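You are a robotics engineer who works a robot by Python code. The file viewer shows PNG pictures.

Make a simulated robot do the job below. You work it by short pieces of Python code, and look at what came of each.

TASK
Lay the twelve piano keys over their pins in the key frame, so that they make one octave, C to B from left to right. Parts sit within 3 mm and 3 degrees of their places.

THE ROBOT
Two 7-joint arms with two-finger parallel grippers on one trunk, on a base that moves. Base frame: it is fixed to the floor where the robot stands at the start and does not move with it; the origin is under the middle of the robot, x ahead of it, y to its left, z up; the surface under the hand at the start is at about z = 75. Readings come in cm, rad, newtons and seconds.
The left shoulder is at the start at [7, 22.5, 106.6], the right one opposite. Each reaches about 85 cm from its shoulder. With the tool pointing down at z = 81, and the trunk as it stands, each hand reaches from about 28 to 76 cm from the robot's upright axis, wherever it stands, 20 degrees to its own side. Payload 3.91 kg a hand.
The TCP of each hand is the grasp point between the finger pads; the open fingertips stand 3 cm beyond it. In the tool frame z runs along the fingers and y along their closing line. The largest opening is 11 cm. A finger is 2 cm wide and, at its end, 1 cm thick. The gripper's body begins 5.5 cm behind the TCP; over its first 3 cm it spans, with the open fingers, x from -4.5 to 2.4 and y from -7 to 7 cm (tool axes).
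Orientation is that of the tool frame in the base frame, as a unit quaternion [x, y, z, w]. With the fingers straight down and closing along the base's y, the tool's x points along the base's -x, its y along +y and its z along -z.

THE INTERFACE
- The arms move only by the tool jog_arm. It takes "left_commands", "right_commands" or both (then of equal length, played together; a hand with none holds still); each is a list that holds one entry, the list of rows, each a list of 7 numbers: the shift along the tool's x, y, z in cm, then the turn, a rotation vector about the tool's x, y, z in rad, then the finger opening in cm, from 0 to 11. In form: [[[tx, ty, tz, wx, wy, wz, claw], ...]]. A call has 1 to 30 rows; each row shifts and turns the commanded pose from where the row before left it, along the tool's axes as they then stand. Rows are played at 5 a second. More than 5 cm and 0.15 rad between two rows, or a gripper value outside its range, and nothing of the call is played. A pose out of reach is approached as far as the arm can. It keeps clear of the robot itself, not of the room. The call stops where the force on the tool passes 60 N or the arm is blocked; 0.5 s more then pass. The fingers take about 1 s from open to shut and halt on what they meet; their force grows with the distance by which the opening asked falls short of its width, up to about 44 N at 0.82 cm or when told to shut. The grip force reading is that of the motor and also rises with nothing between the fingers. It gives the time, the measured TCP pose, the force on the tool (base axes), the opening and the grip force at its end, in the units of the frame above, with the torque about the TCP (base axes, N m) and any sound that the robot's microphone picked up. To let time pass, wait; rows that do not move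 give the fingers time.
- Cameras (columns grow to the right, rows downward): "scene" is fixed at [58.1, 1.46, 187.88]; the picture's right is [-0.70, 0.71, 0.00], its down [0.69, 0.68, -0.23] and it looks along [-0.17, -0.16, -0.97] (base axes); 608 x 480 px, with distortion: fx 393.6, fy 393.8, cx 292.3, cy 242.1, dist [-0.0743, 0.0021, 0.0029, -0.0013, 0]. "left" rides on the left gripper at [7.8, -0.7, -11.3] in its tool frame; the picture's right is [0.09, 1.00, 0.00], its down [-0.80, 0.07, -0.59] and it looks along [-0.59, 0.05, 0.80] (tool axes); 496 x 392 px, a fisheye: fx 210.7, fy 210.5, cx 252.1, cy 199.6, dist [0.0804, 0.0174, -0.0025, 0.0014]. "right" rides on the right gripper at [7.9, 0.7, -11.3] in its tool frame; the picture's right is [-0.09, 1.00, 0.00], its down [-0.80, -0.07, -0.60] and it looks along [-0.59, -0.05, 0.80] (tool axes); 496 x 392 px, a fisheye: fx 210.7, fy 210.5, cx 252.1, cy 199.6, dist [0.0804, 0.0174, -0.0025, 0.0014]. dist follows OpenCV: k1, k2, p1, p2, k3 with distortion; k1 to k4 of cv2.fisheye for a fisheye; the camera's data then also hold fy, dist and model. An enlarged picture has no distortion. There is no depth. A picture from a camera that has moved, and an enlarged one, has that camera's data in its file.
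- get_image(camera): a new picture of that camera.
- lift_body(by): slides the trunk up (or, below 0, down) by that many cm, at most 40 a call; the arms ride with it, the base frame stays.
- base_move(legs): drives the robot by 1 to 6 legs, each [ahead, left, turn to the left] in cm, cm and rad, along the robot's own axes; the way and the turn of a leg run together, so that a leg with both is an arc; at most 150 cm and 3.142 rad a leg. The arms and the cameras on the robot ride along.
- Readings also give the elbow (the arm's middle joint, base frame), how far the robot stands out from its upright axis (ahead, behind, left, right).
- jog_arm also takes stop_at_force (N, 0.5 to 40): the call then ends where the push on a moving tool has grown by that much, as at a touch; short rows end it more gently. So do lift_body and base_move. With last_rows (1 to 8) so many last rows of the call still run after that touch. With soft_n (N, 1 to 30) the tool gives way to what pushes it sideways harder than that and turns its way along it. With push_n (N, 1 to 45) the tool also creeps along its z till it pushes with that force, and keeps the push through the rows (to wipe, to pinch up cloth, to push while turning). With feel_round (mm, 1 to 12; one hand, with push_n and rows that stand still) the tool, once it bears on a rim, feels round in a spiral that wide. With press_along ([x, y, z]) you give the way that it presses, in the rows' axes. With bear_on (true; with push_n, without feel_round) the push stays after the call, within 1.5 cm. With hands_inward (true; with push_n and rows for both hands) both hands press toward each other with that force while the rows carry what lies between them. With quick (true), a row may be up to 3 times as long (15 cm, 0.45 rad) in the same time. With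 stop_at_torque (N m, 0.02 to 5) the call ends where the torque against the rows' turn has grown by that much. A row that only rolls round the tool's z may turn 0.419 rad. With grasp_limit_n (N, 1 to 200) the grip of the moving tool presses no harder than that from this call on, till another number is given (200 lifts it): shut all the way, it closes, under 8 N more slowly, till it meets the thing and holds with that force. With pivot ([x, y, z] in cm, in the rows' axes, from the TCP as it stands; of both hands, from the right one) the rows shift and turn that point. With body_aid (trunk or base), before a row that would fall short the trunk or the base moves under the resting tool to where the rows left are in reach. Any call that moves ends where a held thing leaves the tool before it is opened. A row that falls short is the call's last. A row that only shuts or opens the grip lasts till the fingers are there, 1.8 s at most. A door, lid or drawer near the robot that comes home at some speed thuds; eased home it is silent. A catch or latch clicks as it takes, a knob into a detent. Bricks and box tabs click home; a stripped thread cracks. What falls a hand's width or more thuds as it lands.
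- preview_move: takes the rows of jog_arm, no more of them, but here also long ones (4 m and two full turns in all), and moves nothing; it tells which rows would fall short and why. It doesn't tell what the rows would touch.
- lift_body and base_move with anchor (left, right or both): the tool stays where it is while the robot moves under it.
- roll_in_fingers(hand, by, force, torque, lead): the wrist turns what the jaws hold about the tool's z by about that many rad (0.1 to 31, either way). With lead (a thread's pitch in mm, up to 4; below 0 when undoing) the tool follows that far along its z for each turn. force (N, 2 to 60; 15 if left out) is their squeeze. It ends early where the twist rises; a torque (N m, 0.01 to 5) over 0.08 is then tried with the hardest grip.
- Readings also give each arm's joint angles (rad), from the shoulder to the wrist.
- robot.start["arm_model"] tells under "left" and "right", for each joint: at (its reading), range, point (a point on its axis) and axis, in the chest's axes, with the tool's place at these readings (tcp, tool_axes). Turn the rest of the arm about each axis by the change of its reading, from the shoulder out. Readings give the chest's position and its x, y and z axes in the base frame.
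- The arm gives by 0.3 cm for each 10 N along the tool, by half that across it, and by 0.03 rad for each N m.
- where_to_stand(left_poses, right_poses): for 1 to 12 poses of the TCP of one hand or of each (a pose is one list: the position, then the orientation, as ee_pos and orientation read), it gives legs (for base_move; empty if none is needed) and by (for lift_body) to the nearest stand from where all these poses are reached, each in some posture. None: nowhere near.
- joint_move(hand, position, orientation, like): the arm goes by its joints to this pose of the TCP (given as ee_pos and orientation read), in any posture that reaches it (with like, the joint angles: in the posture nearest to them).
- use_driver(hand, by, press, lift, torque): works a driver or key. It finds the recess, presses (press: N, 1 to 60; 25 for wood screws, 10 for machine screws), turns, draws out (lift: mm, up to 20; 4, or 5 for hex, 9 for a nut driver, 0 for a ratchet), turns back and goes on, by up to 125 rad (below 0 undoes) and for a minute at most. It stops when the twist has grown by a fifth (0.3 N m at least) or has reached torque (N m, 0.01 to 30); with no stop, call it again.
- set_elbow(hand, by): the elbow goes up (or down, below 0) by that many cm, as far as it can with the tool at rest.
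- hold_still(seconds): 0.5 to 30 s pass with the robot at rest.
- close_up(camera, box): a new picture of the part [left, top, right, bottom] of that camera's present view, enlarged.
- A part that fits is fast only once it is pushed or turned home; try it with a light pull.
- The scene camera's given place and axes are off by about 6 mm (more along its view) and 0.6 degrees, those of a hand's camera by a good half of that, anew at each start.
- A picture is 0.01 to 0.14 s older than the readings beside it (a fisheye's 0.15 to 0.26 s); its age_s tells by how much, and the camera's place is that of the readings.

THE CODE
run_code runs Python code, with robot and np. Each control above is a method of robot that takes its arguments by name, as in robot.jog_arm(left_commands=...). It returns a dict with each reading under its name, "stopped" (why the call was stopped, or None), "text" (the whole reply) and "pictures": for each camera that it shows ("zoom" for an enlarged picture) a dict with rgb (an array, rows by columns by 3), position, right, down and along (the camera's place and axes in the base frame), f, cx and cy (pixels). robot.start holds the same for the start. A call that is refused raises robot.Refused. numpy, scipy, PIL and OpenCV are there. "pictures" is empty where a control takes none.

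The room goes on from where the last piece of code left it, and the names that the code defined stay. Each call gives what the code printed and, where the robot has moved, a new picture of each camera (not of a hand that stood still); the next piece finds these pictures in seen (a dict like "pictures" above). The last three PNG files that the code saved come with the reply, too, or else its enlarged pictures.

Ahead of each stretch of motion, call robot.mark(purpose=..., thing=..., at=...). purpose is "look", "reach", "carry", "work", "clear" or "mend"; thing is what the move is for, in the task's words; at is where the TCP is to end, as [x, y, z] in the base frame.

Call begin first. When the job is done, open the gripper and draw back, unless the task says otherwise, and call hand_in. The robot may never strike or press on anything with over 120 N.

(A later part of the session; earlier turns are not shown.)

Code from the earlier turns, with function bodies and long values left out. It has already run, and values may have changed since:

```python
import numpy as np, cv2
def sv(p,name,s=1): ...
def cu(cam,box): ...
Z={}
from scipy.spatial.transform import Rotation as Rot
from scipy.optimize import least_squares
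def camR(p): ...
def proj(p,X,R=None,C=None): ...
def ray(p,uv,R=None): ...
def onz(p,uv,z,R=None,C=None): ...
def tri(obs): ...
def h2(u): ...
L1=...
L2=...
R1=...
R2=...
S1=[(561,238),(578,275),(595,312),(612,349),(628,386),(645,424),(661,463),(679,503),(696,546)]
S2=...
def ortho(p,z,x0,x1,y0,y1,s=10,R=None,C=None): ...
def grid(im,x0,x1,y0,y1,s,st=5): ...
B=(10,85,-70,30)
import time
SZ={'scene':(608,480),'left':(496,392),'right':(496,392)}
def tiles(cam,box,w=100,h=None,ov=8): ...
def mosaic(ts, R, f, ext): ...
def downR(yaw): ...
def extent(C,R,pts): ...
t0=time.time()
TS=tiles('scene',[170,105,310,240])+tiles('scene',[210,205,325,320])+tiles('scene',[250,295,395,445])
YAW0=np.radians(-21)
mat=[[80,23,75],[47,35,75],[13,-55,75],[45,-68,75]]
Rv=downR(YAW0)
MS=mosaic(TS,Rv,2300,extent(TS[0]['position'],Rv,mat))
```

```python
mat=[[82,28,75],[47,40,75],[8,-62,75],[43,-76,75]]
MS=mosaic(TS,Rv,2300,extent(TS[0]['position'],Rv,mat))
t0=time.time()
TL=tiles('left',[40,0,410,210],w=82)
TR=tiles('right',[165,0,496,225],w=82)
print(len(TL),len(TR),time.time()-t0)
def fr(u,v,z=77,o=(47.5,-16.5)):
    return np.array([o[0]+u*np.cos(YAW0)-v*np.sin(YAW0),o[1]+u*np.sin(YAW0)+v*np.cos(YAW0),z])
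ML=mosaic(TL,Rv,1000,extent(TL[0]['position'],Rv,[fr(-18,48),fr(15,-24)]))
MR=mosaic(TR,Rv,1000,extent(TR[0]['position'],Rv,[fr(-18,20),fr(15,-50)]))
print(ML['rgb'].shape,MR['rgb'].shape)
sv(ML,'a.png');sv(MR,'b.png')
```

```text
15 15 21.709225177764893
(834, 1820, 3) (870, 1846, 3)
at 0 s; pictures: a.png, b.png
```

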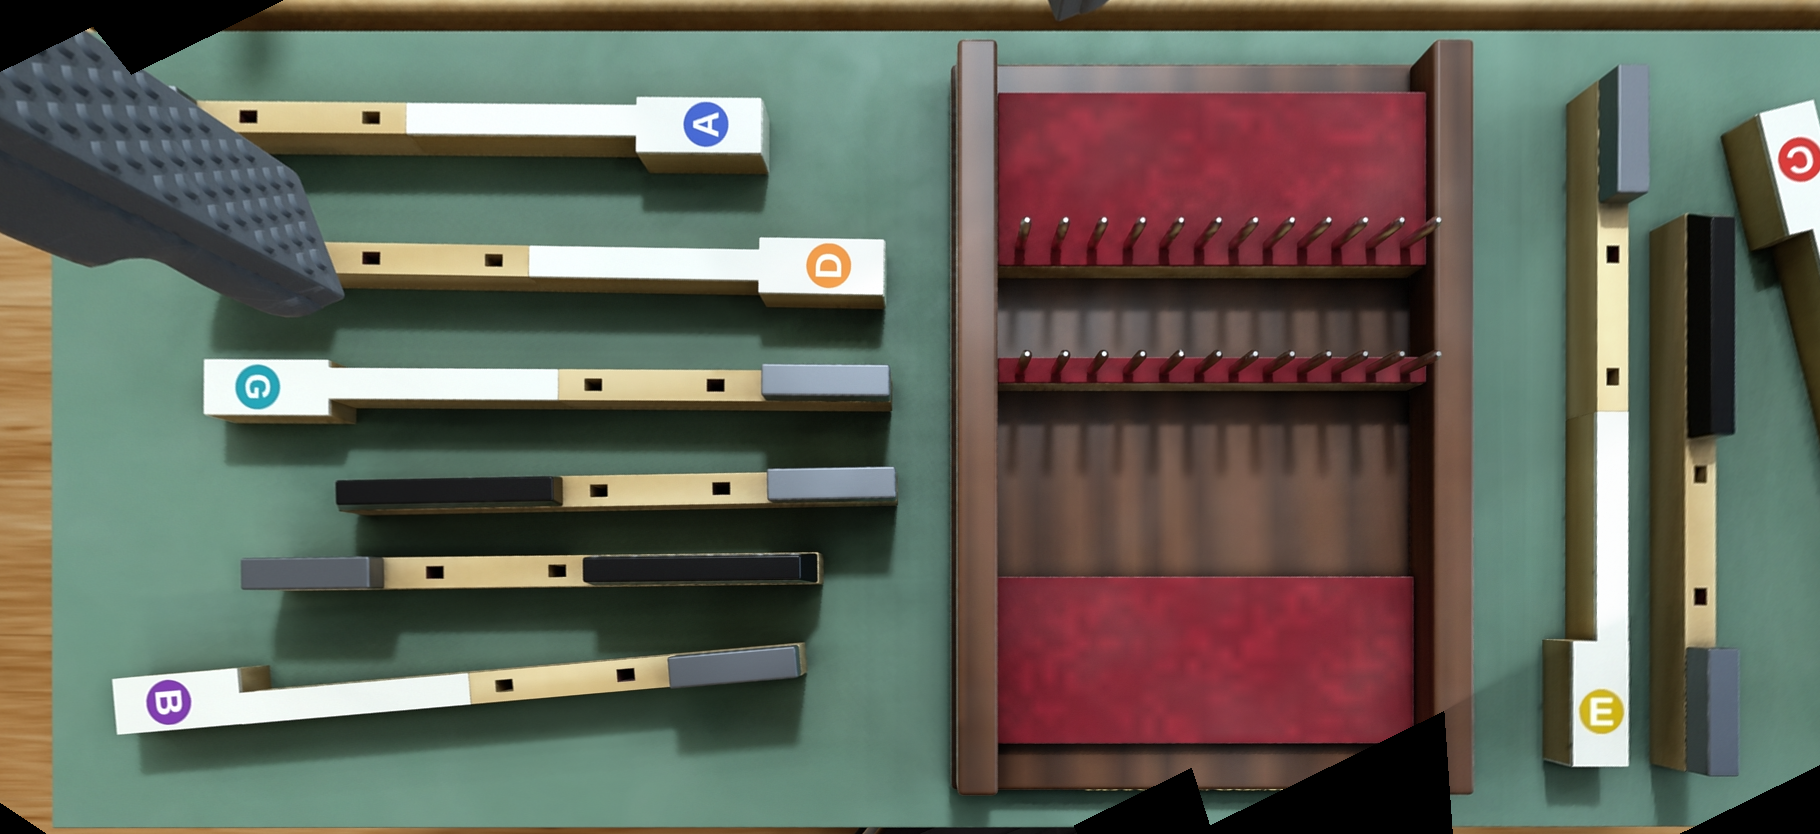

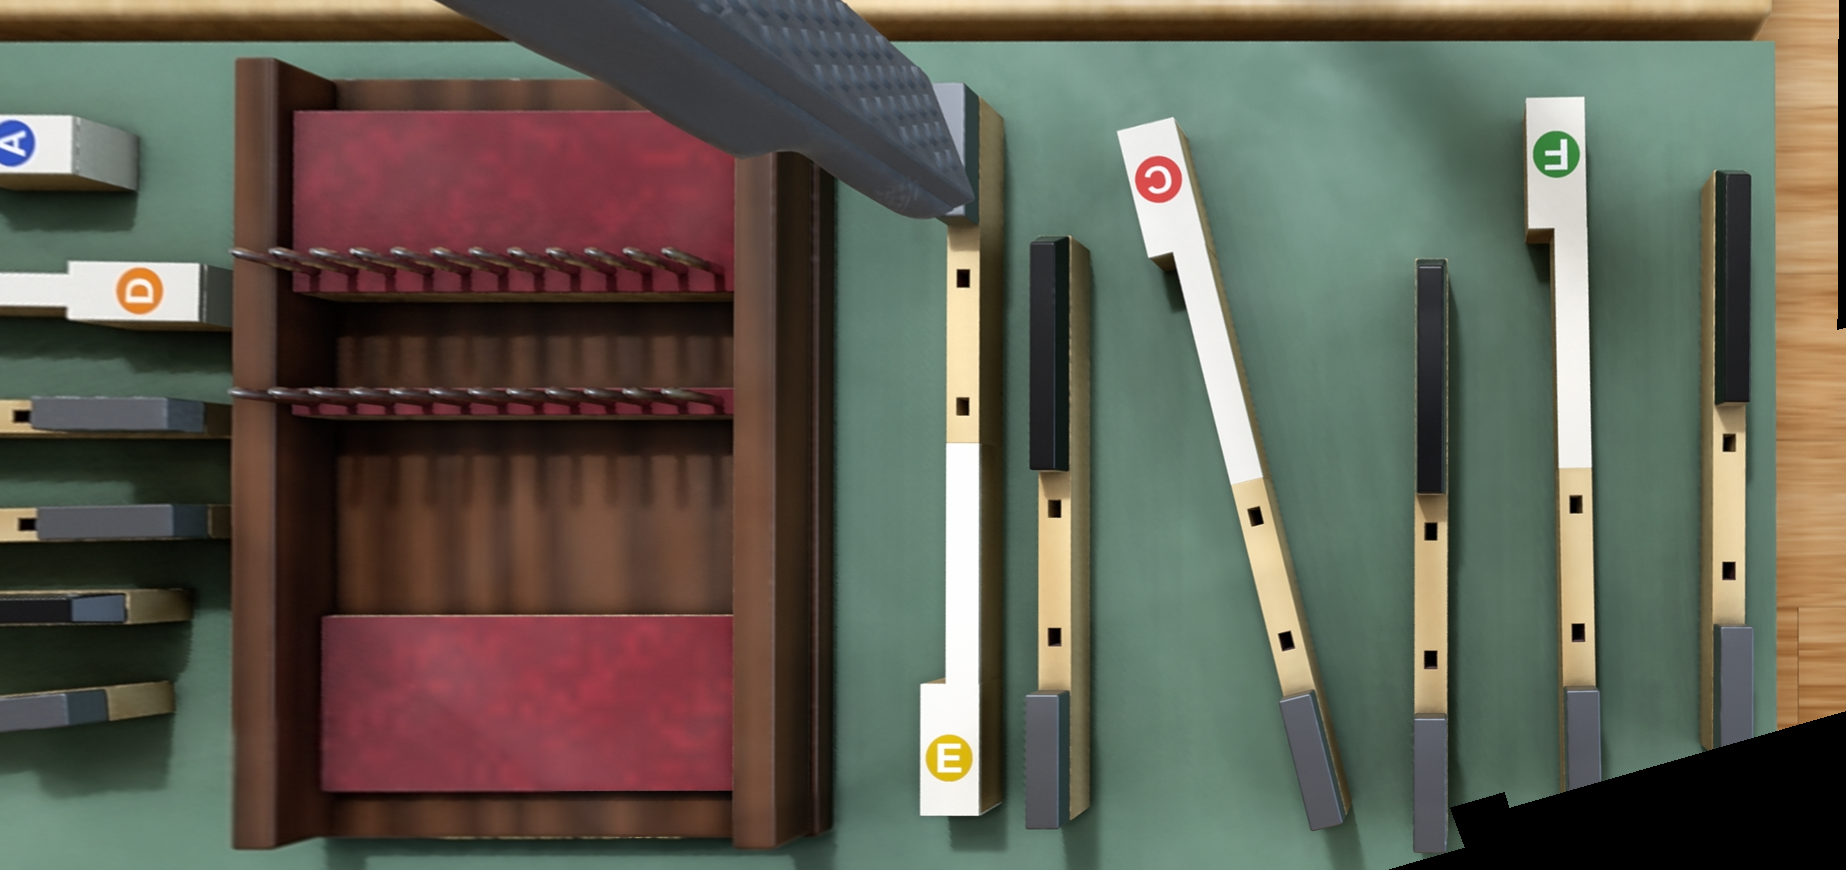

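```python
from scipy import ndimage as ndi
mat0=[[80,23,75],[47,35,75],[13,-55,75],[45,-68,75]]
e0=extent(TS[0]['position'],Rv,mat0); offS=np.array([MS['cx']+e0[0]*2300,MS['cy']+e0[2]*2300])
def hole(p,uv,r=13):
    g=p['rgb'][...,:2].astype(np.float32).mean(-1)
    uv=np.array(uv,float)
    for it in range(2):
        k=4; n=2*r*k+1
        xs=(np.arange(n)-r*k)/k
        pa=cv2.remap(g,np.tile((uv[0]+xs)[None],(n,1)).astype(np.float32),np.tile((uv[1]+xs)[:,None],(1,n)).astype(np.float32),cv2.INTER_CUBIC)
        lo=np.percentile(pa[n//2-8:n//2+9,n//2-8:n//2+9],30); hi=np.percentile(pa,75)
        lab,_=ndi.label(pa<lo+.55*(hi-lo)); l=lab[n//2,n//2]
        if l==0: return None,None
        yy,xx=np.nonzero(lab==l); uv=uv+[xs[xx].mean(),xs[yy].mean()]
    ev=np.linalg.eigvalsh(np.cov(xs[xx],xs[yy]))
    return uv,np.sqrt(12*ev)
# (balance hole, rear hole)
hS={'A':[(306,97),(203,96)],'D':[(408,217),(306,215)],'G':[(491,322),(594,323)],'k1':[(496,411),None],'k2':[(461,478),(358,479)],'B':[(416,573),(518,565)],
 'E':[(1348,318),(1349,215)],'k3':[(1421,400),(1421,503)],'C':[(1583,408),(1607,508)],'k4':[(1724,421),(1723,524)],'F':[(1841,399),(1842,503)],'k5':[None,(1964,453)]}
hL={'A':[(371,117),(248,116)],'D':[(493,260),(371,258)],'G':[(593,384),(715,385)],'k1':[(598,490),(721,488)],'k2':[(557,570),(434,572)],'B':[(504,684),(625,674)],
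 'E':[(1612,376),(1612,254)],'k3':[(1700,473),(1700,596)]}
hR={'E':[(962,406),(963,278)],'k3':[(1054,508),(1054,636)],'C':[(1256,516),(1286,640)],'k4':[(1430,531),(1430,659)],'F':[(1575,504),(1578,632)],'k5':[(1729,442),(1729,570)]}
OBS0=[]
for nm,p,hh,off in (('S',MS,hS,offS),('L',ML,hL,0),('R',MR,hR,0)):
    for k,v in hh.items():
        for j,uv in enumerate(v):
            if uv is None: continue
            c,sz=hole(p,np.array(uv)+off,r=11 if nm=='S' else 13)
            print(nm,k,j,c,sz); OBS0.append((nm,(k,j),c))
def retarget(p,uv,q):
    return proj(q,p['position']+ray(p,uv)[0]*30)
for j,(La,Ra,Sa) in enumerate(((L1,R1,S1[:8]),(L2,R2,S2))):
    for i in range(12):
        OBS0.append(('L',('p',11-i,j),retarget(Z['Lpins'],h2(La[i]),ML)))
        OBS0.append(('R',('p',11-i,j),retarget(Z['Rpins'],h2(Ra[i]),MR)))
        if i<len(Sa): OBS0.append(('S',('p',11-i,j),retarget(Z['Sfr'],h2(Sa[i]),MS)))
PM={'S':MS,'L':ML,'R':MR}
KN=list(hS)
def unpack0(x):
    cams={}
    for i,n in enumerate('SLR'):
        cams[n]=(Rot.from_rotvec(x[6*i:6*i+3]).as_matrix()@camR(PM[n]),PM[n]['position']+x[6*i+3:6*i+6])
    fx,fy,fz,fa,pitch,rows,zk=x[18:25]
    u=np.array([np.cos(fa),np.sin(fa),0]); v=np.array([-np.sin(fa),np.cos(fa),0])
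    P={}
    for i in range(12):
        for j in range(2): P[('p',i,j)]=np.array([fx,fy,fz])+u*rows*j+v*(5.5-i)*pitch
    for i,k in enumerate(KN):
        a,b,c=x[25+3*i:28+3*i]
        for j in range(2): P[(k,j)]=np.array([a+rows*j*np.cos(c),b+rows*j*np.sin(c),zk])
    return cams,P
def res0(x):
    cams,P=unpack0(x); r=[]
    for n,k,uv in OBS0: r+=list((proj(PM[n],P[k],*cams[n])-uv)/(1.5 if k[0]=='p' else .3))
    for i,s in enumerate((1,.55,.55)):
        r+=list(x[6*i:6*i+3]/(.006*s))+list(x[6*i+3:6*i+6]/(.35*s))
    return np.array(r)
x=np.r_[np.zeros(18),47.5,-16.5,79.9,YAW0,1.37,5,76]
for k in KN:
    p,hh=(ML,hL) if k in hL else (MR,hR)
    a=onz(p,hh[k],76); d=a[1]-a[0]; x=np.r_[x,a[0,:2],np.arctan2(d[1],d[0])]
s0=least_squares(res0,x); x=s0.x
print(x[:18].reshape(3,6),x[18:25],np.degrees(x[21]),np.sqrt(np.mean(s0.fun**2)))
for i,k in enumerate(KN): print(k,x[25+3*i:27+3*i],np.degrees(x[27+3*i]))
cams0,P0=unpack0(x)
for n,k,uv in OBS0:
    if k[0]=='p': print(n,k,proj(PM[n],P0[k],*cams0[n])-uv,end='; ')
```

```text
S A 0 [415.448 116.466] [10.023 14.159]
S A 1 [312.769 115.136] [10.272 14.49 ]
S D 0 [517.924 236.386] [ 9.959 14.285]
S D 1 [415.196 234.188] [10.28 14.49]
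S G 0 [600.953 340.989] [ 9.777 14.22 ]
S G 1 [703.69  341.954] [10.226 14.265]
S k1 0 [605.471 429.802] [10.083 14.181]
S k2 0 [570.429 496.7  ] [ 9.81  14.269]
S k2 1 [467.732 497.584] [10.207 14.508]
S B 0 [525.32  592.425] [ 9.791 14.189]
S B 1 [627.476 584.161] [10.219 14.49 ]
S E 0 [1457.863  337.523] [10.146 14.131]
S E 1 [1458.731  234.801] [10.216 14.448]
S k3 0 [1531.026  419.344] [10.208 14.522]
S k3 1 [1530.473  522.464] [10.229 14.242]
S C 0 [1692.624  426.797] [10.139 13.955]
S C 1 [1716.749  526.994] [10.161 14.262]
S k4 0 [1833.553  439.426] [10.266 14.557]
S k4 1 [1832.523  542.798] [10.315 14.295]
S F 0 [1950.384  418.54 ] [10.135 13.917]
S F 1 [1951.138  521.657] [10.201 14.222]
S k5 1 [2073.013  472.629] [10.2   14.358]
L A 0 [370.75 117.34] [12.309 17.198]
L A 1 [247.97  116.232] [12.601 17.417]
L D 0 [493.423 259.814] [12.311 17.376]
L D 1 [370.78  257.703] [12.54  17.411]
L G 0 [592.924 384.264] [12.183 17.181]
L G 1 [715.168 384.821] [12.492 17.529]
L k1 0 [598.417 490.194] [12.376 17.235]
L k1 1 [720.88  488.005] [12.511 17.62 ]
L k2 0 [556.854 570.366] [12.348 17.406]
L k2 1 [434.548 571.949] [12.431 17.281]
L B 0 [503.898 685.052] [11.871 16.904]
L B 1 [625.381 674.554] [12.506 17.585]
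L E 0 [1612.246  376.168] [12.246 17.192]
L E 1 [1612.408  253.765] [12.438 17.104]
L k3 0 [1699.976  473.269] [12.397 18.265]
L k3 1 [1700.029  596.134] [12.336 16.981]
R E 0 [962.434 405.948] [12.666 18.033]
R E 1 [962.815 277.949] [12.964 18.191]
R k3 0 [1054.203  508.002] [12.797 18.195]
R k3 1 [1054.107  636.449] [12.852 18.157]
R C 0 [1255.214  515.917] [12.609 18.039]
R C 1 [1286.02   640.498] [12.874 18.056]
R k4 0 [1430.515  530.814] [12.585 18.064]
R k4 1 [1430.254  659.241] [13.034 18.151]
R F 0 [1575.431  503.955] [12.49  17.761]
R F 1 [1577.8    632.264] [12.943 18.202]
R k5 0 [1728.744  442.194] [12.614 18.097]
R k5 1 [1728.408  570.359] [12.931 17.981]
[[ 0.009  0.005  0.003  0.207 -0.091 -0.476]
 [ 0.     0.    -0.001 -0.148  0.257  0.175]
 [-0.003 -0.004 -0.002  0.085 -0.23  -0.031]] [ 47.7   -16.51   79.524  -0.367   1.388   4.971  76.157] -21.028621988183133 0.6796162671436711
A [69.637 11.494] 68.41130068112619
D [62.452  8.925] 67.94387451413509
G [56.291  6.972] -111.339726382589
k1 [52.197  8.303] -110.03323340902796
k2 [49.768 11.043] 69.684789933824
B [46.204 14.736] -106.13732696710909
E [ 41.729 -31.751] -21.144804122772694
k3 [ 36.771 -33.652] 158.97944822815455
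C [ 33.682 -40.798] 172.8395717984069
k4 [ 30.7   -46.919] 158.80227692101627
F [ 29.653 -52.528] 159.8888891549646
k5 [ 29.749 -58.933] 158.64487278379232
L ('p', 11, 0) [ 1.815 -0.032]; R ('p', 11, 0) [ 2.445 -0.761]; S ('p', 11, 0) [1.927 0.022]; L ('p', 10, 0) [1.613 0.493]; R ('p', 10, 0) [ 1.243 -0.237]; S ('p', 10, 0) [ 1.342 -0.434]; L ('p', 9, 0) [0.136 0.077]; R ('p', 9, 0) [ 0.032 -0.29 ]; S ('p', 9, 0) [ 0.611 -0.887]; L ('p', 8, 0) [-0.462  0.138]; R ('p', 8, 0) [-1.373 -0.155]; S ('p', 8, 0) [-0.265 -1.339]; L ('p', 7, 0) [-1.29   0.206]; R ('p', 7, 0) [-2.312 -0.018]; S ('p', 7, 0) [-1.566 -1.163]; L ('p', 6, 0) [-1.787  0.529]; R ('p', 6, 0) [-2.109 -0.072]; S ('p', 6, 0) [-2.088 -1.336]; L ('p', 5, 0) [-2.149  0.103]; R ('p', 5, 0) [-3.521  1.241]; S ('p', 5, 0) [-2.404 -0.609]; L ('p', 4, 0) [-1.565  0.178]; R ('p', 4, 0) [-2.168 -0.397]; S ('p', 4, 0) [-1.682 -0.852]; L ('p', 3, 0) [-1.299  0.261]; R ('p', 3, 0) [-1.169 -0.261]; L ('p', 2, 0) [-0.173  0.345]; R ('p', 2, 0) [ 0.342 -0.123]; L ('p', 1, 0) [1.133 0.169]; R ('p', 1, 0) [1.686 0.213]; L ('p', 0, 0) [2.762 0.259]; R ('p', 0, 0) [ 3.56  -0.262]; L ('p', 11, 1) [ 1.634 -0.056]; R ('p', 11, 1) [2.979 0.364]; S ('p', 11, 1) [1.546 0.06 ]; L ('p', 10, 1) [0.705 0.191]; R ('p', 10, 1) [1.886 0.254]; S ('p', 10, 1) [ 0.831 -0.66 ]; L ('p', 9, 1) [ 0.532 -0.129]; R ('p', 9, 1) [0.52  0.345]; S ('p', 9, 1) [ 1.266 -0.835]; L ('p', 8, 1) [-0.48   0.348]; R ('p', 8, 1) [-0.413  0.436]; S ('p', 8, 1) [ 1.262 -0.385]; L ('p', 7, 1) [-1.414 -0.065]; R ('p', 7, 1) [-1.489 -0.169]; S ('p', 7, 1) [ 0.742 -0.83 ]; L ('p', 6, 1) [-2.055  0.379]; R ('p', 6, 1) [-2.273  0.126]; S ('p', 6, 1) [-0.206 -0.652]; L ('p', 5, 1) [-2.012  0.235]; R ('p', 5, 1) [-1.886  0.217]; S ('p', 5, 1) [-0.388 -0.827]; L ('p', 4, 1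) [-1.749  0.367]; R ('p', 4, 1) [-2.491  0.725]; S ('p', 4, 1) [-0.095 -0.734]; L ('p', 3, 1) [-0.68   0.501]; R ('p', 3, 1) [-1.177  0.82 ]; S ('p', 3, 1) [ 0.038 -0.642]; L ('p', 2, 1) [0.475 0.307]; R ('p', 2, 1) [0.617 0.915]; S ('p', 2, 1) [ 1.256 -0.02 ]; L ('p', 1, 1) [1.259 0.686]; R ('p', 1, 1) [2.16  1.224]; S ('p', 1, 1) [ 1.96 -0.28]; L ('p', 0, 1) [2.662 0.443]; R ('p', 0, 1) [ 1.986 -0.645]; S ('p', 0, 1) [2.838 0.337];
at 0 s; pictures: none, as the robot has not moved
```

```python
PV=np.r_[3.5-(np.arange(5)+.5)*3/5, .5-(np.arange(7)+.5)*4/7]   # pin offsets to the left, in white-key widths
def unpack0(x):
    cams={}
    for i,n in enumerate('SLR'):
        cams[n]=(Rot.from_rotvec(x[6*i:6*i+3]).as_matrix()@camR(PM[n]),PM[n]['position']+x[6*i+3:6*i+6])
    fx,fy,fz,fa,W,rows,zk=x[18:25]
    u=np.array([np.cos(fa),np.sin(fa),0]); v=np.array([-np.sin(fa),np.cos(fa),0])
    P={}
    for i in range(12):
        for j in range(2): P[('p',i,j)]=np.array([fx,fy,fz])+u*rows*j+v*PV[i]*W
    for i,k in enumerate(KN):
        a,b,c=x[25+3*i:28+3*i]
        for j in range(2): P[(k,j)]=np.array([a+rows*j*np.cos(c),b+rows*j*np.sin(c),zk])
    return cams,P
x[22]=2.4
s0=least_squares(res0,x); x=s0.x; x0fit=x.copy()
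print(x[:18].reshape(3,6),x[18:25],np.degrees(x[21]),np.sqrt(np.mean(s0.fun**2)))
print('sd',np.sqrt(np.diag(np.linalg.inv(s0.jac.T@s0.jac)))[18:25])
cams0,P0=unpack0(x)
def tri0(obs):
    A=np.zeros((3,3));b=np.zeros(3);ds=[]
    for n,uv in obs:
        d=ray(PM[n],np.array(uv)+(offS if n=='S' else 0),cams0[n][0])[0]; M=np.eye(3)-np.outer(d,d); A+=M; b+=M@cams0[n][1]; ds.append((d,cams0[n][1]))
    X=np.linalg.solve(A,b)
    fa=x0fit[21]; u=np.array([np.cos(fa),np.sin(fa),0]); v=np.array([-np.sin(fa),np.cos(fa),0]); D=X-x0fit[18:21]
    return np.array([D@u,D@v,X[2]]),max(np.linalg.norm(np.cross(X-c,d)) for d,c in ds).round(3)
for nm,o in {
 'cheekL back inner top':[('L',(996,41)),('R',(277,59))],
 'cheekL back outer top':[('L',(959,41)),('R',(236,59))],
 'cheekL front inner top':[('L',(997,793)),('R',(275,848))],
 'cheekR front outer top':[('L',(1473,793)),('R',(775,847)),('S',(1220,667))],
 'cheekR front inner top':[('L',(1435,793)),('R',(733,847))],
 'back felt back-left':[('R',(294,111)),('S',(833,86))],
 'back felt back-right':[('L',(1425,93)),('S',(1188,87))],
 'back felt front-right':[('L',(1426,265)),('S',(1188,229))],
 'bal rail right front':[('L',(1426,382)),('S',(1187,328))],
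 'front felt back-right':[('L',(1413,577)),('S',(1179,486))],
 'base back right':[('L',(1410,66)),('S',(1183,50))],
 'E head front right top':[('L',(1628.5,766)),('R',(979,815.5)),('S',(1360,645))],
 'E head front left top':[('L',(1572,766)),('R',(919.5,815.5)),('S',(1313,645))],
 'E head front left bot':[('L',(1542,755)),('S',(1301,636))],
 'k3 black top back right':[('L',(1735,434)),('R',(1056,469)),('S',(1441,372))],
 'k3 lead top end':[('L',(1739,775)),('R',(1058,828)),('S',(1442,654))],
 'k3 lead top front':[('L',(1739,649)),('R',(1058,695)),('S',(1442,550))],
 'A head top':[('L',(761,153)),('R',(71,174)),('S',(633,129))],
 'A head bot':[('L',(769,174)),('R',(137,191))],
 'mat back left':[('L',(52,826)),('S',(10,692))],
 }.items(): print(nm,*tri0(o))
sv(cu('scene',[175,100,235,160]),'a.png',2)
sv(cu('left',[150,60,220,130]),'b.png',2)
sv(cu('scene',[280,270,350,335]),'c.png',2)
```

```text
[[ 0.009  0.005  0.003  0.201 -0.119 -0.475]
 [ 0.     0.    -0.001 -0.148  0.267  0.182]
 [-0.002 -0.004 -0.002  0.087 -0.231 -0.039]] [ 47.736 -16.397  79.544  -0.367   2.386   4.969  76.172] -21.040453422649893 0.4181241576571041
sd [0.139 0.136 0.216 0.002 0.009 0.019 0.224]
cheekL back inner top [12.787  8.619 77.436] 0.014
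cheekL back outer top [12.755 10.075 77.5  ] 0.011
cheekL front inner top [-16.764   8.588  77.414] 0.006
cheekR front outer top [-16.75  -10.09   77.422] 0.039
cheekR front inner top [-16.735  -8.59   77.503] 0.012
back felt back-left [11.002  8.501 76.978] 0.011
back felt back-right [10.999 -8.491 76.944] 0.005
back felt front-right [ 4.19  -8.563 76.854] 0.007
bal rail right front [-0.538 -8.465 77.084] 0.014
front felt back-right [-8.232 -8.383 76.15 ] 0.013
base back right [12.9   -8.646 75.39 ] 0.003
E head front right top [-15.904 -17.131  76.175] 0.036
E head front left top [-15.904 -14.845  76.188] 0.037
E head front left bot [-15.825 -14.992  73.932] 0.004
k3 black top back right [ -2.614 -20.543  77.287] 0.017
k3 lead top end [-16.074 -20.651  77.349] 0.007
k3 lead top front [-11.102 -20.639  77.344] 0.011
A head top [ 8.939 18.065 76.179] 0.022
A head bot [ 8.922 18.04  74.255] 0.003
mat back left [-18.851  48.726  74.02 ] 0.032
at 0 s; pictures: a.png, b.png, c.png
```

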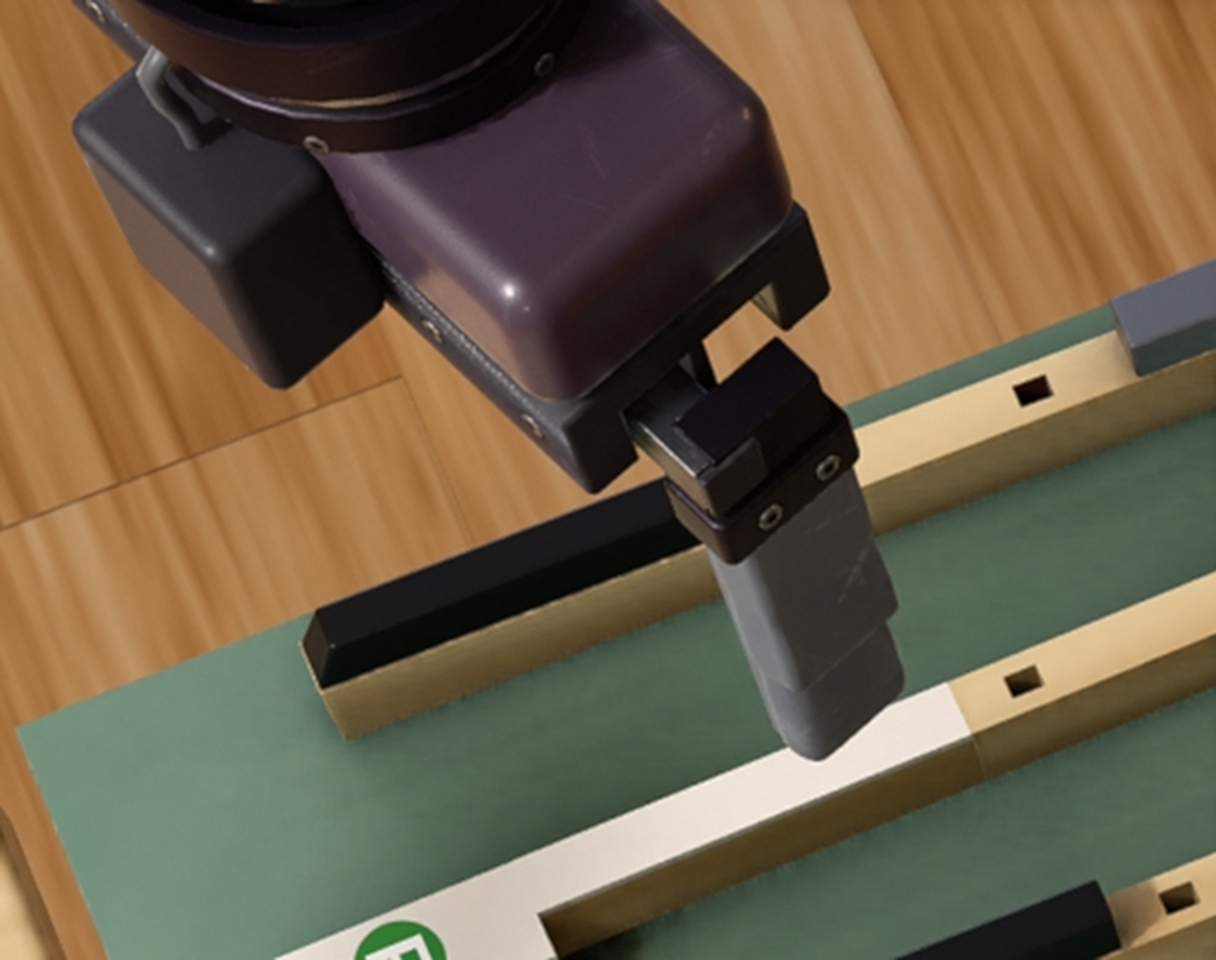

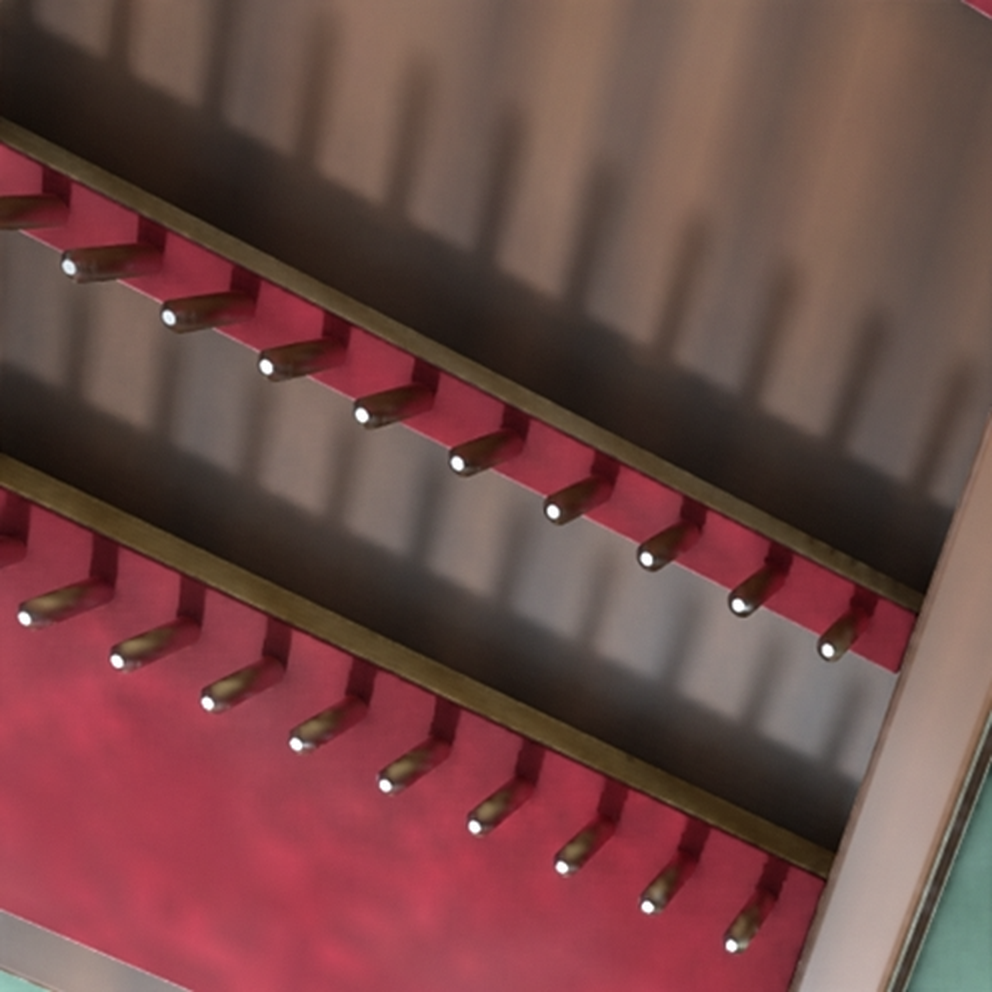

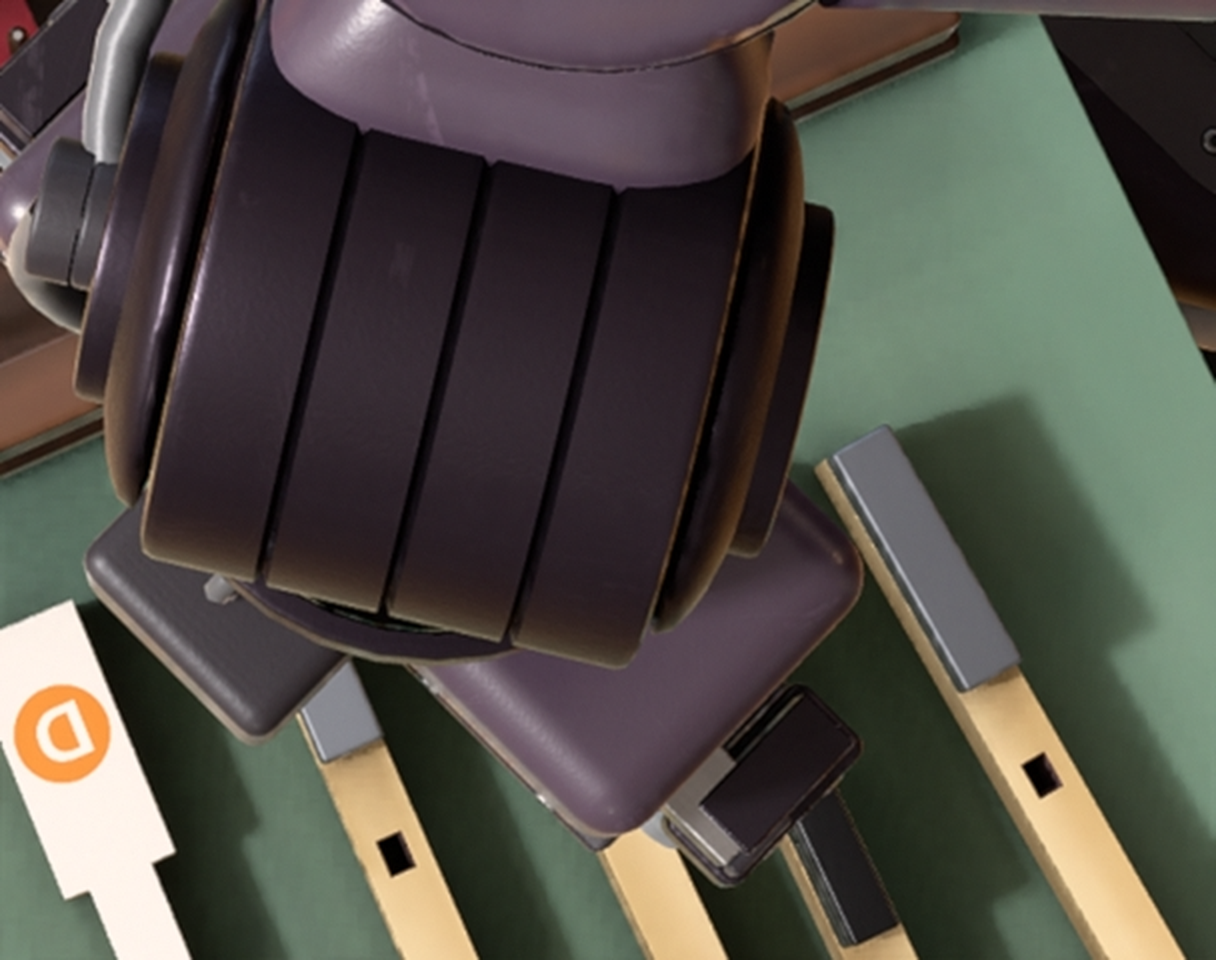

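```python
def pose(r,h): return np.array(r[h+'_ee_pos'],float),Rot.from_quat(r[h+'_orientation']).as_matrix()
print(robot.start['left_ee_pos'],robot.start['left_orientation'],robot.start['right_orientation'])
zf=cu('left',[305,155,395,245]); zg=cu('left',[115,145,205,235])
p,R=pose(robot.start,'left')
def plane_img(pic,o,a,b,na,nb,s,R=None,C=None):
    X=o+a*(np.arange(int(na*s))/s)[None,:,None]+b*(np.arange(int(nb*s))/s)[:,None,None]
    uv=proj(pic,X,R,C).astype(np.float32)
    im=cv2.remap(pic['rgb'],uv[...,0],uv[...,1],cv2.INTER_CUBIC)
    return im
def gam(im,g=.6): return (255*(im/255.)**g).astype(np.uint8)
def gl(im,s):
    im=im.copy()
    for i in range(0,im.shape[0],s):
        for j in range(0,im.shape[1],s): cv2.drawMarker(im,(j,i),(255,255,0),0,8,1)
    return im
a=gl(gam(plane_img(zf,p+R@[1,4,-3],R[:,1],R[:,2],5,8,80)),80)
b=gl(gam(plane_img(zg,p+R@[1,-9,-3],R[:,1],R[:,2],5,8,80)),80)
c=gl(gam(plane_img(zf,p+R@[-3,5.5,-3],R[:,0],R[:,2],6,8,80)),80)
sv(np.hstack([a,b,c]),'a.png'); sv(gam(np.hstack([zg['rgb'],zf['rgb']])),'b.png',1.5)
def Rdown(psi,pitch=0):
    c,s=np.cos(psi),np.sin(psi)
    return np.array([[c,s,0],[s,-c,0],[0,0,-1.]]).T@Rot.from_rotvec([0,pitch,0]).as_matrix()
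def yawof(R): return np.arctan2(R[1,0],R[0,0])
def rows_from(p,R,poses,g):
    out=[]
    for i,(q,Q) in enumerate(poses):
        out.append([float(v) for v in np.r_[R.T@(q-p),Rot.from_matrix(R.T@Q).as_rotvec(),g[i] if np.ndim(g) else g]]); p,R=q,Q
    return out
def prev(h,wps,r=robot.start):
    p,R=pose(r,h)
    rows=rows_from(p,R,[(np.array(w[:3],float),Rdown(np.radians(w[3]))) for w in wps],3)
    o=robot.preview_move(**{h+'_commands':[rows]}); print(h,wps,'\n  ',o['text']); return o
o=prev('left',[(57,4,95,124),(63.4,11.2,86,68),(63.4,11.2,78,68),(63.4,11.2,87,68),(51.8,-12.8,87,-21),(51.8,-12.8,81,-21)])
print(o.keys())
o=prev('left',[(57,4,95,124),(70.5,13.8,86,68),(70.5,13.8,78,68),(70.5,13.8,87,68),(48,-22,87,-21),(48,-22,81,-21)])
o=prev('left',[(52,4,95,124),(45.5,12.3,86,74),(45.5,12.3,78,74),(45.5,12.3,87,74),(47.3,-24.5,87,159),(47.3,-24.5,81,159)])
o=prev('left',[(52,4,95,80),(52,4,90,-20),(45.5,12.3,86,-106),(45.5,12.3,78,-106),(45.5,12.3,87,-106),(47.3,-24.5,87,-21),(47.3,-24.5,81,-21)])
o=prev('left',[(52,4,95,80),(52,4,90,-20),(53,10.7,86,-110),(53,10.7,79,-110),(53,10.7,87,-110),(47.3,-10,87,-21),(47.3,-10,82,-21)])
o=prev('right',[(31,-40.5,86,173),(31,-40.5,78,173),(31,-40.5,87,173),(42,-25,88,256),(52.8,-10,87,339),(52.8,-10,81,339)])
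o=prev('right',[(32,-60,86,159),(32,-60,79,159),(32,-60,87,159),(40,-40,88,250),(43,-21.5,87,339),(43,-21.5,82,339)])
```

```text
[51.06, -2.11, 105.38] [0.0, 1.0, 0.0, 0.0] [0.001, 1.0, 0.001, -0.001]
left [(57, 4, 95, 124), (63.4, 11.2, 86, 68), (63.4, 11.2, 78, 68), (63.4, 11.2, 87, 68), (51.8, -12.8, 87, -21), (51.8, -12.8, 81, -21)] 
   left hand would fall short: row 5 (row 5: the arm would meet the robot's body; short by 2.9 cm and 0.175 rad; another posture of the arm reaches the last pose; with body_aid the robot looks for a place from which the rows are in reach)
dict_keys(['stopped', 'text', 'left hand would fall short', 'pictures'])
left [(57, 4, 95, 124), (70.5, 13.8, 86, 68), (70.5, 13.8, 78, 68), (70.5, 13.8, 87, 68), (48, -22, 87, -21), (48, -22, 81, -21)] 
   left hand would fall short: row 2, 3, 4, 5, 6 (row 2: joint 3 at its end (1 is at the shoulder); short by 6.4 cm and 0.332 rad; no clear posture reaches the last pose from here; it does with the base 0.0 cm ahead and -10.0 to the left; it does with the tool turned by [-0.244, -0.105, 0.0] rad about the base axes; with body_aid the robot looks for a place from which the rows are in reach)
left [(52, 4, 95, 124), (45.5, 12.3, 86, 74), (45.5, 12.3, 78, 74), (45.5, 12.3, 87, 74), (47.3, -24.5, 87, 159), (47.3, -24.5, 81, 159)] 
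   left hand would fall short: row 5, 6 (row 5: the arm would meet the robot's body; short by 9.8 cm and 0.401 rad; no clear posture reaches the last pose from here; it does with the base 0.0 cm ahead and -10.0 to the left; it does with the tool turned by [-0.489, 0.192, 0.0] rad about the base axes; with body_aid the robot looks for a place from which the rows are in reach)
left [(52, 4, 95, 80), (52, 4, 90, -20), (45.5, 12.3, 86, -106), (45.5, 12.3, 78, -106), (45.5, 12.3, 87, -106), (47.3, -24.5, 87, -21), (47.3, -24.5, 81, -21)] 
   left hand would fall short: row 6, 7 (row 6: the arm would meet the robot's body; short by 9.7 cm and 0.401 rad; no clear posture reaches the last pose from here; it does with the base 0.0 cm ahead and -10.0 to the left; it does with the tool turned by [-0.471, -0.209, 0.0] rad about the base axes; with body_aid the robot looks for a place from which the rows are in reach)
left [(52, 4, 95, 80), (52, 4, 90, -20), (53, 10.7, 86, -110), (53, 10.7, 79, -110), (53, 10.7, 87, -110), (47.3, -10, 87, -21), (47.3, -10, 82, -21)] 
   every row is in reach
right [(31, -40.5, 86, 173), (31, -40.5, 78, 173), (31, -40.5, 87, 173), (42, -25, 88, 256), (52.8, -10, 87, 339), (52.8, -10, 81, 339)] 
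   right hand would fall short: row 5, 6 (row 5: joint 1, 2, 5 at its end (1 is at the shoulder); short by 5.9 cm and 0.454 rad; the last pose is in reach with the trunk moved by 10.0 cm; with body_aid the robot looks for a place from which the rows are in reach)
right [(32, -60, 86, 159), (32, -60, 79, 159), (32, -60, 87, 159), (40, -40, 88, 250), (43, -21.5, 87, 339), (43, -21.5, 82, 339)] 
   every row is in reach
at 0 s; pictures: scene, a.png, b.png
```

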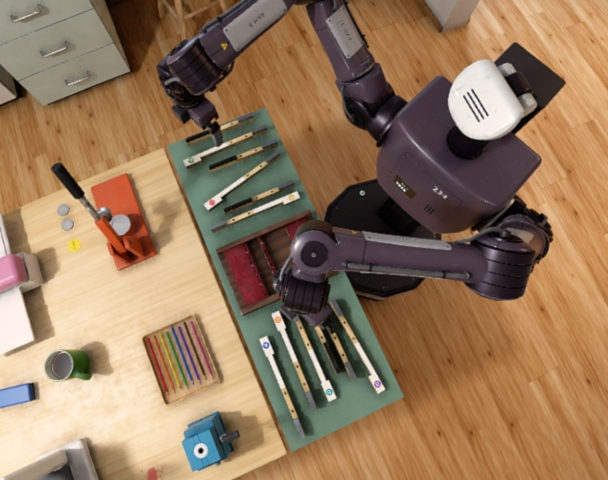

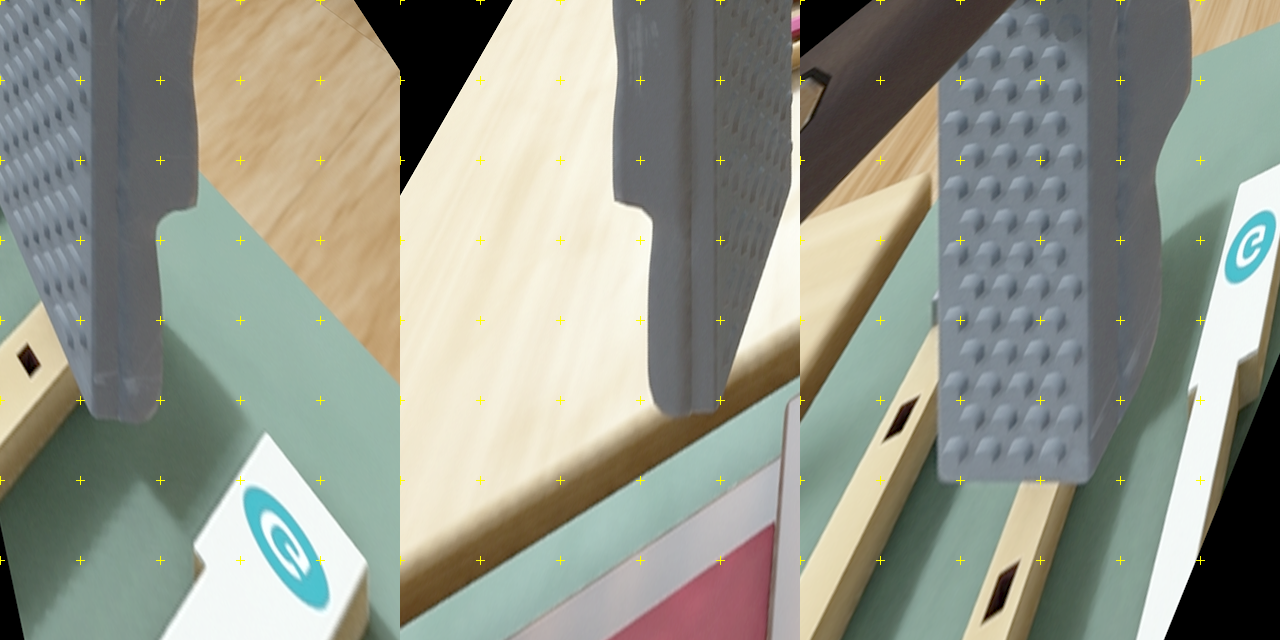

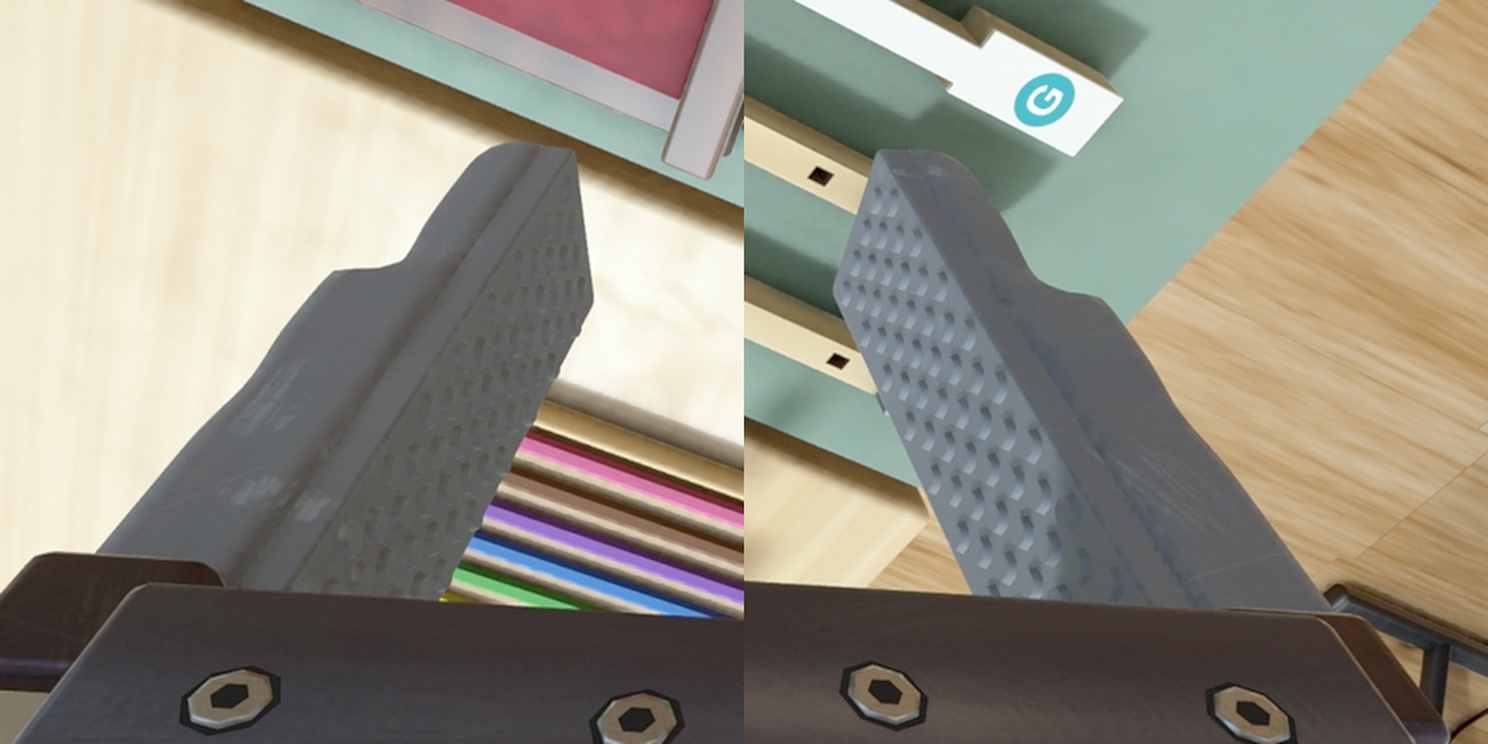

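```python
FA=x0fit[21]; FO=x0fit[18:20].copy()
def uvec(a): return np.array([np.cos(a),np.sin(a),0.])
def slot(i,u,z): return np.r_[FO,z]+uvec(FA)*u+uvec(FA+np.pi/2)*PV[i]*2.39
KP={k:x0fit[25+3*i:28+3*i].copy() for i,k in enumerate(KN)}
def kpt(k,u,z): return np.r_[KP[k][:2],z]+uvec(KP[k][2])*u
SL={'C':0,'D':2,'E':4,'F':5,'G':7,'A':9,'B':11,'k1':1,'k2':3,'k3':6,'k4':8,'k5':10}
def emu(h,wps,bx,by,bh,dz):
    Rz=Rot.from_rotvec([0,0,-bh]).as_matrix(); p,R=pose(robot.start,h)
    out=[]; last=180
    lp=p
    for q,psi in wps:
        q=Rz@(q-[bx,by,dz]); psi=psi-np.degrees(bh)
        if abs(psi-last)>120: out.append(((q+lp)/2,Rdown(np.radians((psi+last)/2))))
        out.append((q,Rdown(np.radians(psi)))); last=psi; lp=q
    return robot.preview_move(**{h+'_commands':[rows_from(p,R,out,3)]})['text']
def trip(k,psi,psi2):
    u=-2.7 if k[0]=='k' else 2.5
    return [(kpt(k,u,85),psi),(kpt(k,u,77.6),psi),(kpt(k,u,86),psi),(slot(SL[k],u,86),psi2),(slot(SL[k],u,80.7),psi2)]
bx,by=(uvec(FA+np.pi/2)*2.0)[:2]
for dz in (0,8,15,22):
    print('dz',dz)
    for h,k,a,b in (('left','A',68,-21),('left','B',-106,-21),('left','B',74,159),('left','k1',-110,-21),('right','C',173,339),('right','E',339,339),('right','k5',159,339)):
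        print('  ',h,k,a,emu(h,trip(k,a,b),bx,by,FA,dz)[:260])
sv(cu('scene',[290,150,470,330]),'a.png',1.5)
```

```text
dz 0
   left A 68 every row is in reach
   left B -106 every row is in reach
   left B 74 every row is in reach
   left k1 -110 every row is in reach
   right C 173 right hand would fall short: row 4, 5, 6 (row 4: joint 1, 2 at its end (1 is at the shoulder); short by 3.2 cm and 0.244 rad; the last pose is in reach with the trunk moved by 10.0 cm; with body_aid the robot looks for a place from which the rows are in reach)
   right E 339 right hand would fall short: row 2, 3, 4, 5, 6 (row 2: joint 1, 2 at its end (1 is at the shoulder); short by 1.4 cm and 0.087 rad; the last pose is in reach with the trunk moved by 5.0 cm; with body_aid the robot looks for a place from which the rows are in r
   right k5 159 right hand would fall short: row 5, 6 (row 5: joint 1, 2 at its end (1 is at the shoulder); short by 7.8 cm and 0.611 rad; the last pose is in reach with the trunk moved by 5.0 cm; with body_aid the robot looks for a place from which the rows are in reach)
dz 8
   left A 68 every row is in reach
   left B -106 every row is in reach
   left B 74 every row is in reach
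   left k1 -110 every row is in reach
   right C 173 right hand would fall short: row 4, 5, 6 (row 4: joint 1, 2 at its end (1 is at the shoulder); short by 5.5 cm and 0.436 rad; the last pose is in reach with the trunk moved by 5.0 cm; with body_aid the robot looks for a place from which the rows are in reach)
   right E 339 right hand would fall short: row 2, 3, 4, 5, 6 (row 2: joint 1, 2 at its end (1 is at the shoulder); short by 3.5 cm and 0.227 rad; another posture of the arm reaches the last pose; with body_aid the robot looks for a place from which the rows are in reach)
   right k5 159 right hand would fall short: row 5, 6 (row 5: joint 1, 2 at its end (1 is at the shoulder); short by 10.7 cm and 0.838 rad; another posture of the arm reaches the last pose; with body_aid the robot looks for a place from which the rows are in reach)
dz 15
   left A 68 every row is in reach
   left B -106 every row is in reach
   left B 74 every row is in reach
   left k1 -110 every row is in reach
   right C 173 right hand would fall short: row 2, 4, 5, 6 (row 2: joint 1, 2 at its end (1 is at the shoulder); short by 1.9 cm and 0.0 rad; another posture of the arm reaches the last pose; with body_aid the robot looks for a place from which the rows are in reach)
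   right E 339 right hand would fall short: row 2, 3, 4, 5, 6 (row 2: joint 1, 2 at its end (1 is at the shoulder); short by 6.9 cm and 0.454 rad; another posture of the arm reaches the last pose; with body_aid the robot looks for a place from which the rows are in reach)
   right k5 159 right hand would fall short: row 2, 3, 5, 6 (row 2: joint 1, 2 at its end (1 is at the shoulder); short by 4.7 cm and 0.0 rad; another posture of the arm reaches the last pose; with body_aid the robot looks for a place from which the rows are in reach)
dz 22
   left A 68 every row is in reach
   left B -106 left hand would fall short: row 6 (row 6: the arm would meet the robot's body; short by 1.8 cm and 0.0 rad; another posture of the arm reaches the last pose; with body_aid the robot looks for a place from which the rows are in reach)
   left B 74 left hand would fall short: row 5 (row 5: the arm would meet the robot's body; short by 2.5 cm and 0.0 rad; the last pose is in reach with the trunk moved by -5.0 cm; with body_aid the robot looks for a place from which the rows are in reach)
   left k1 -110 every row is in reach
   right C 173 right hand would fall short: row 1, 2, 3, 4, 5, 6 (row 1: joint 1, 2 at its end (1 is at the shoulder); short by 1.3 cm and 0.0 rad; another posture of the arm reaches the last pose; with body_aid the robot looks for a place from which the rows are in reach)
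   right E 339 right hand would fall short: row 2, 3, 4, 5, 6 (row 2: joint 1, 2 at its end (1 is at the shoulder); short by 11.3 cm and 0.663 rad; another posture of the arm reaches the last pose; with body_aid the robot looks for a place from which the rows are in reach)
   right k5 159 right hand would fall short: row 1, 2, 3, 4, 5, 6 (row 1: joint 1, 2 at its end (1 is at the shoulder); short by 3.7 cm and 0.0 rad; another posture of the arm reaches the last pose; with body_aid the robot looks for a place from which the rows are in reach)
at 0 s; pictures: scene, a.png
```

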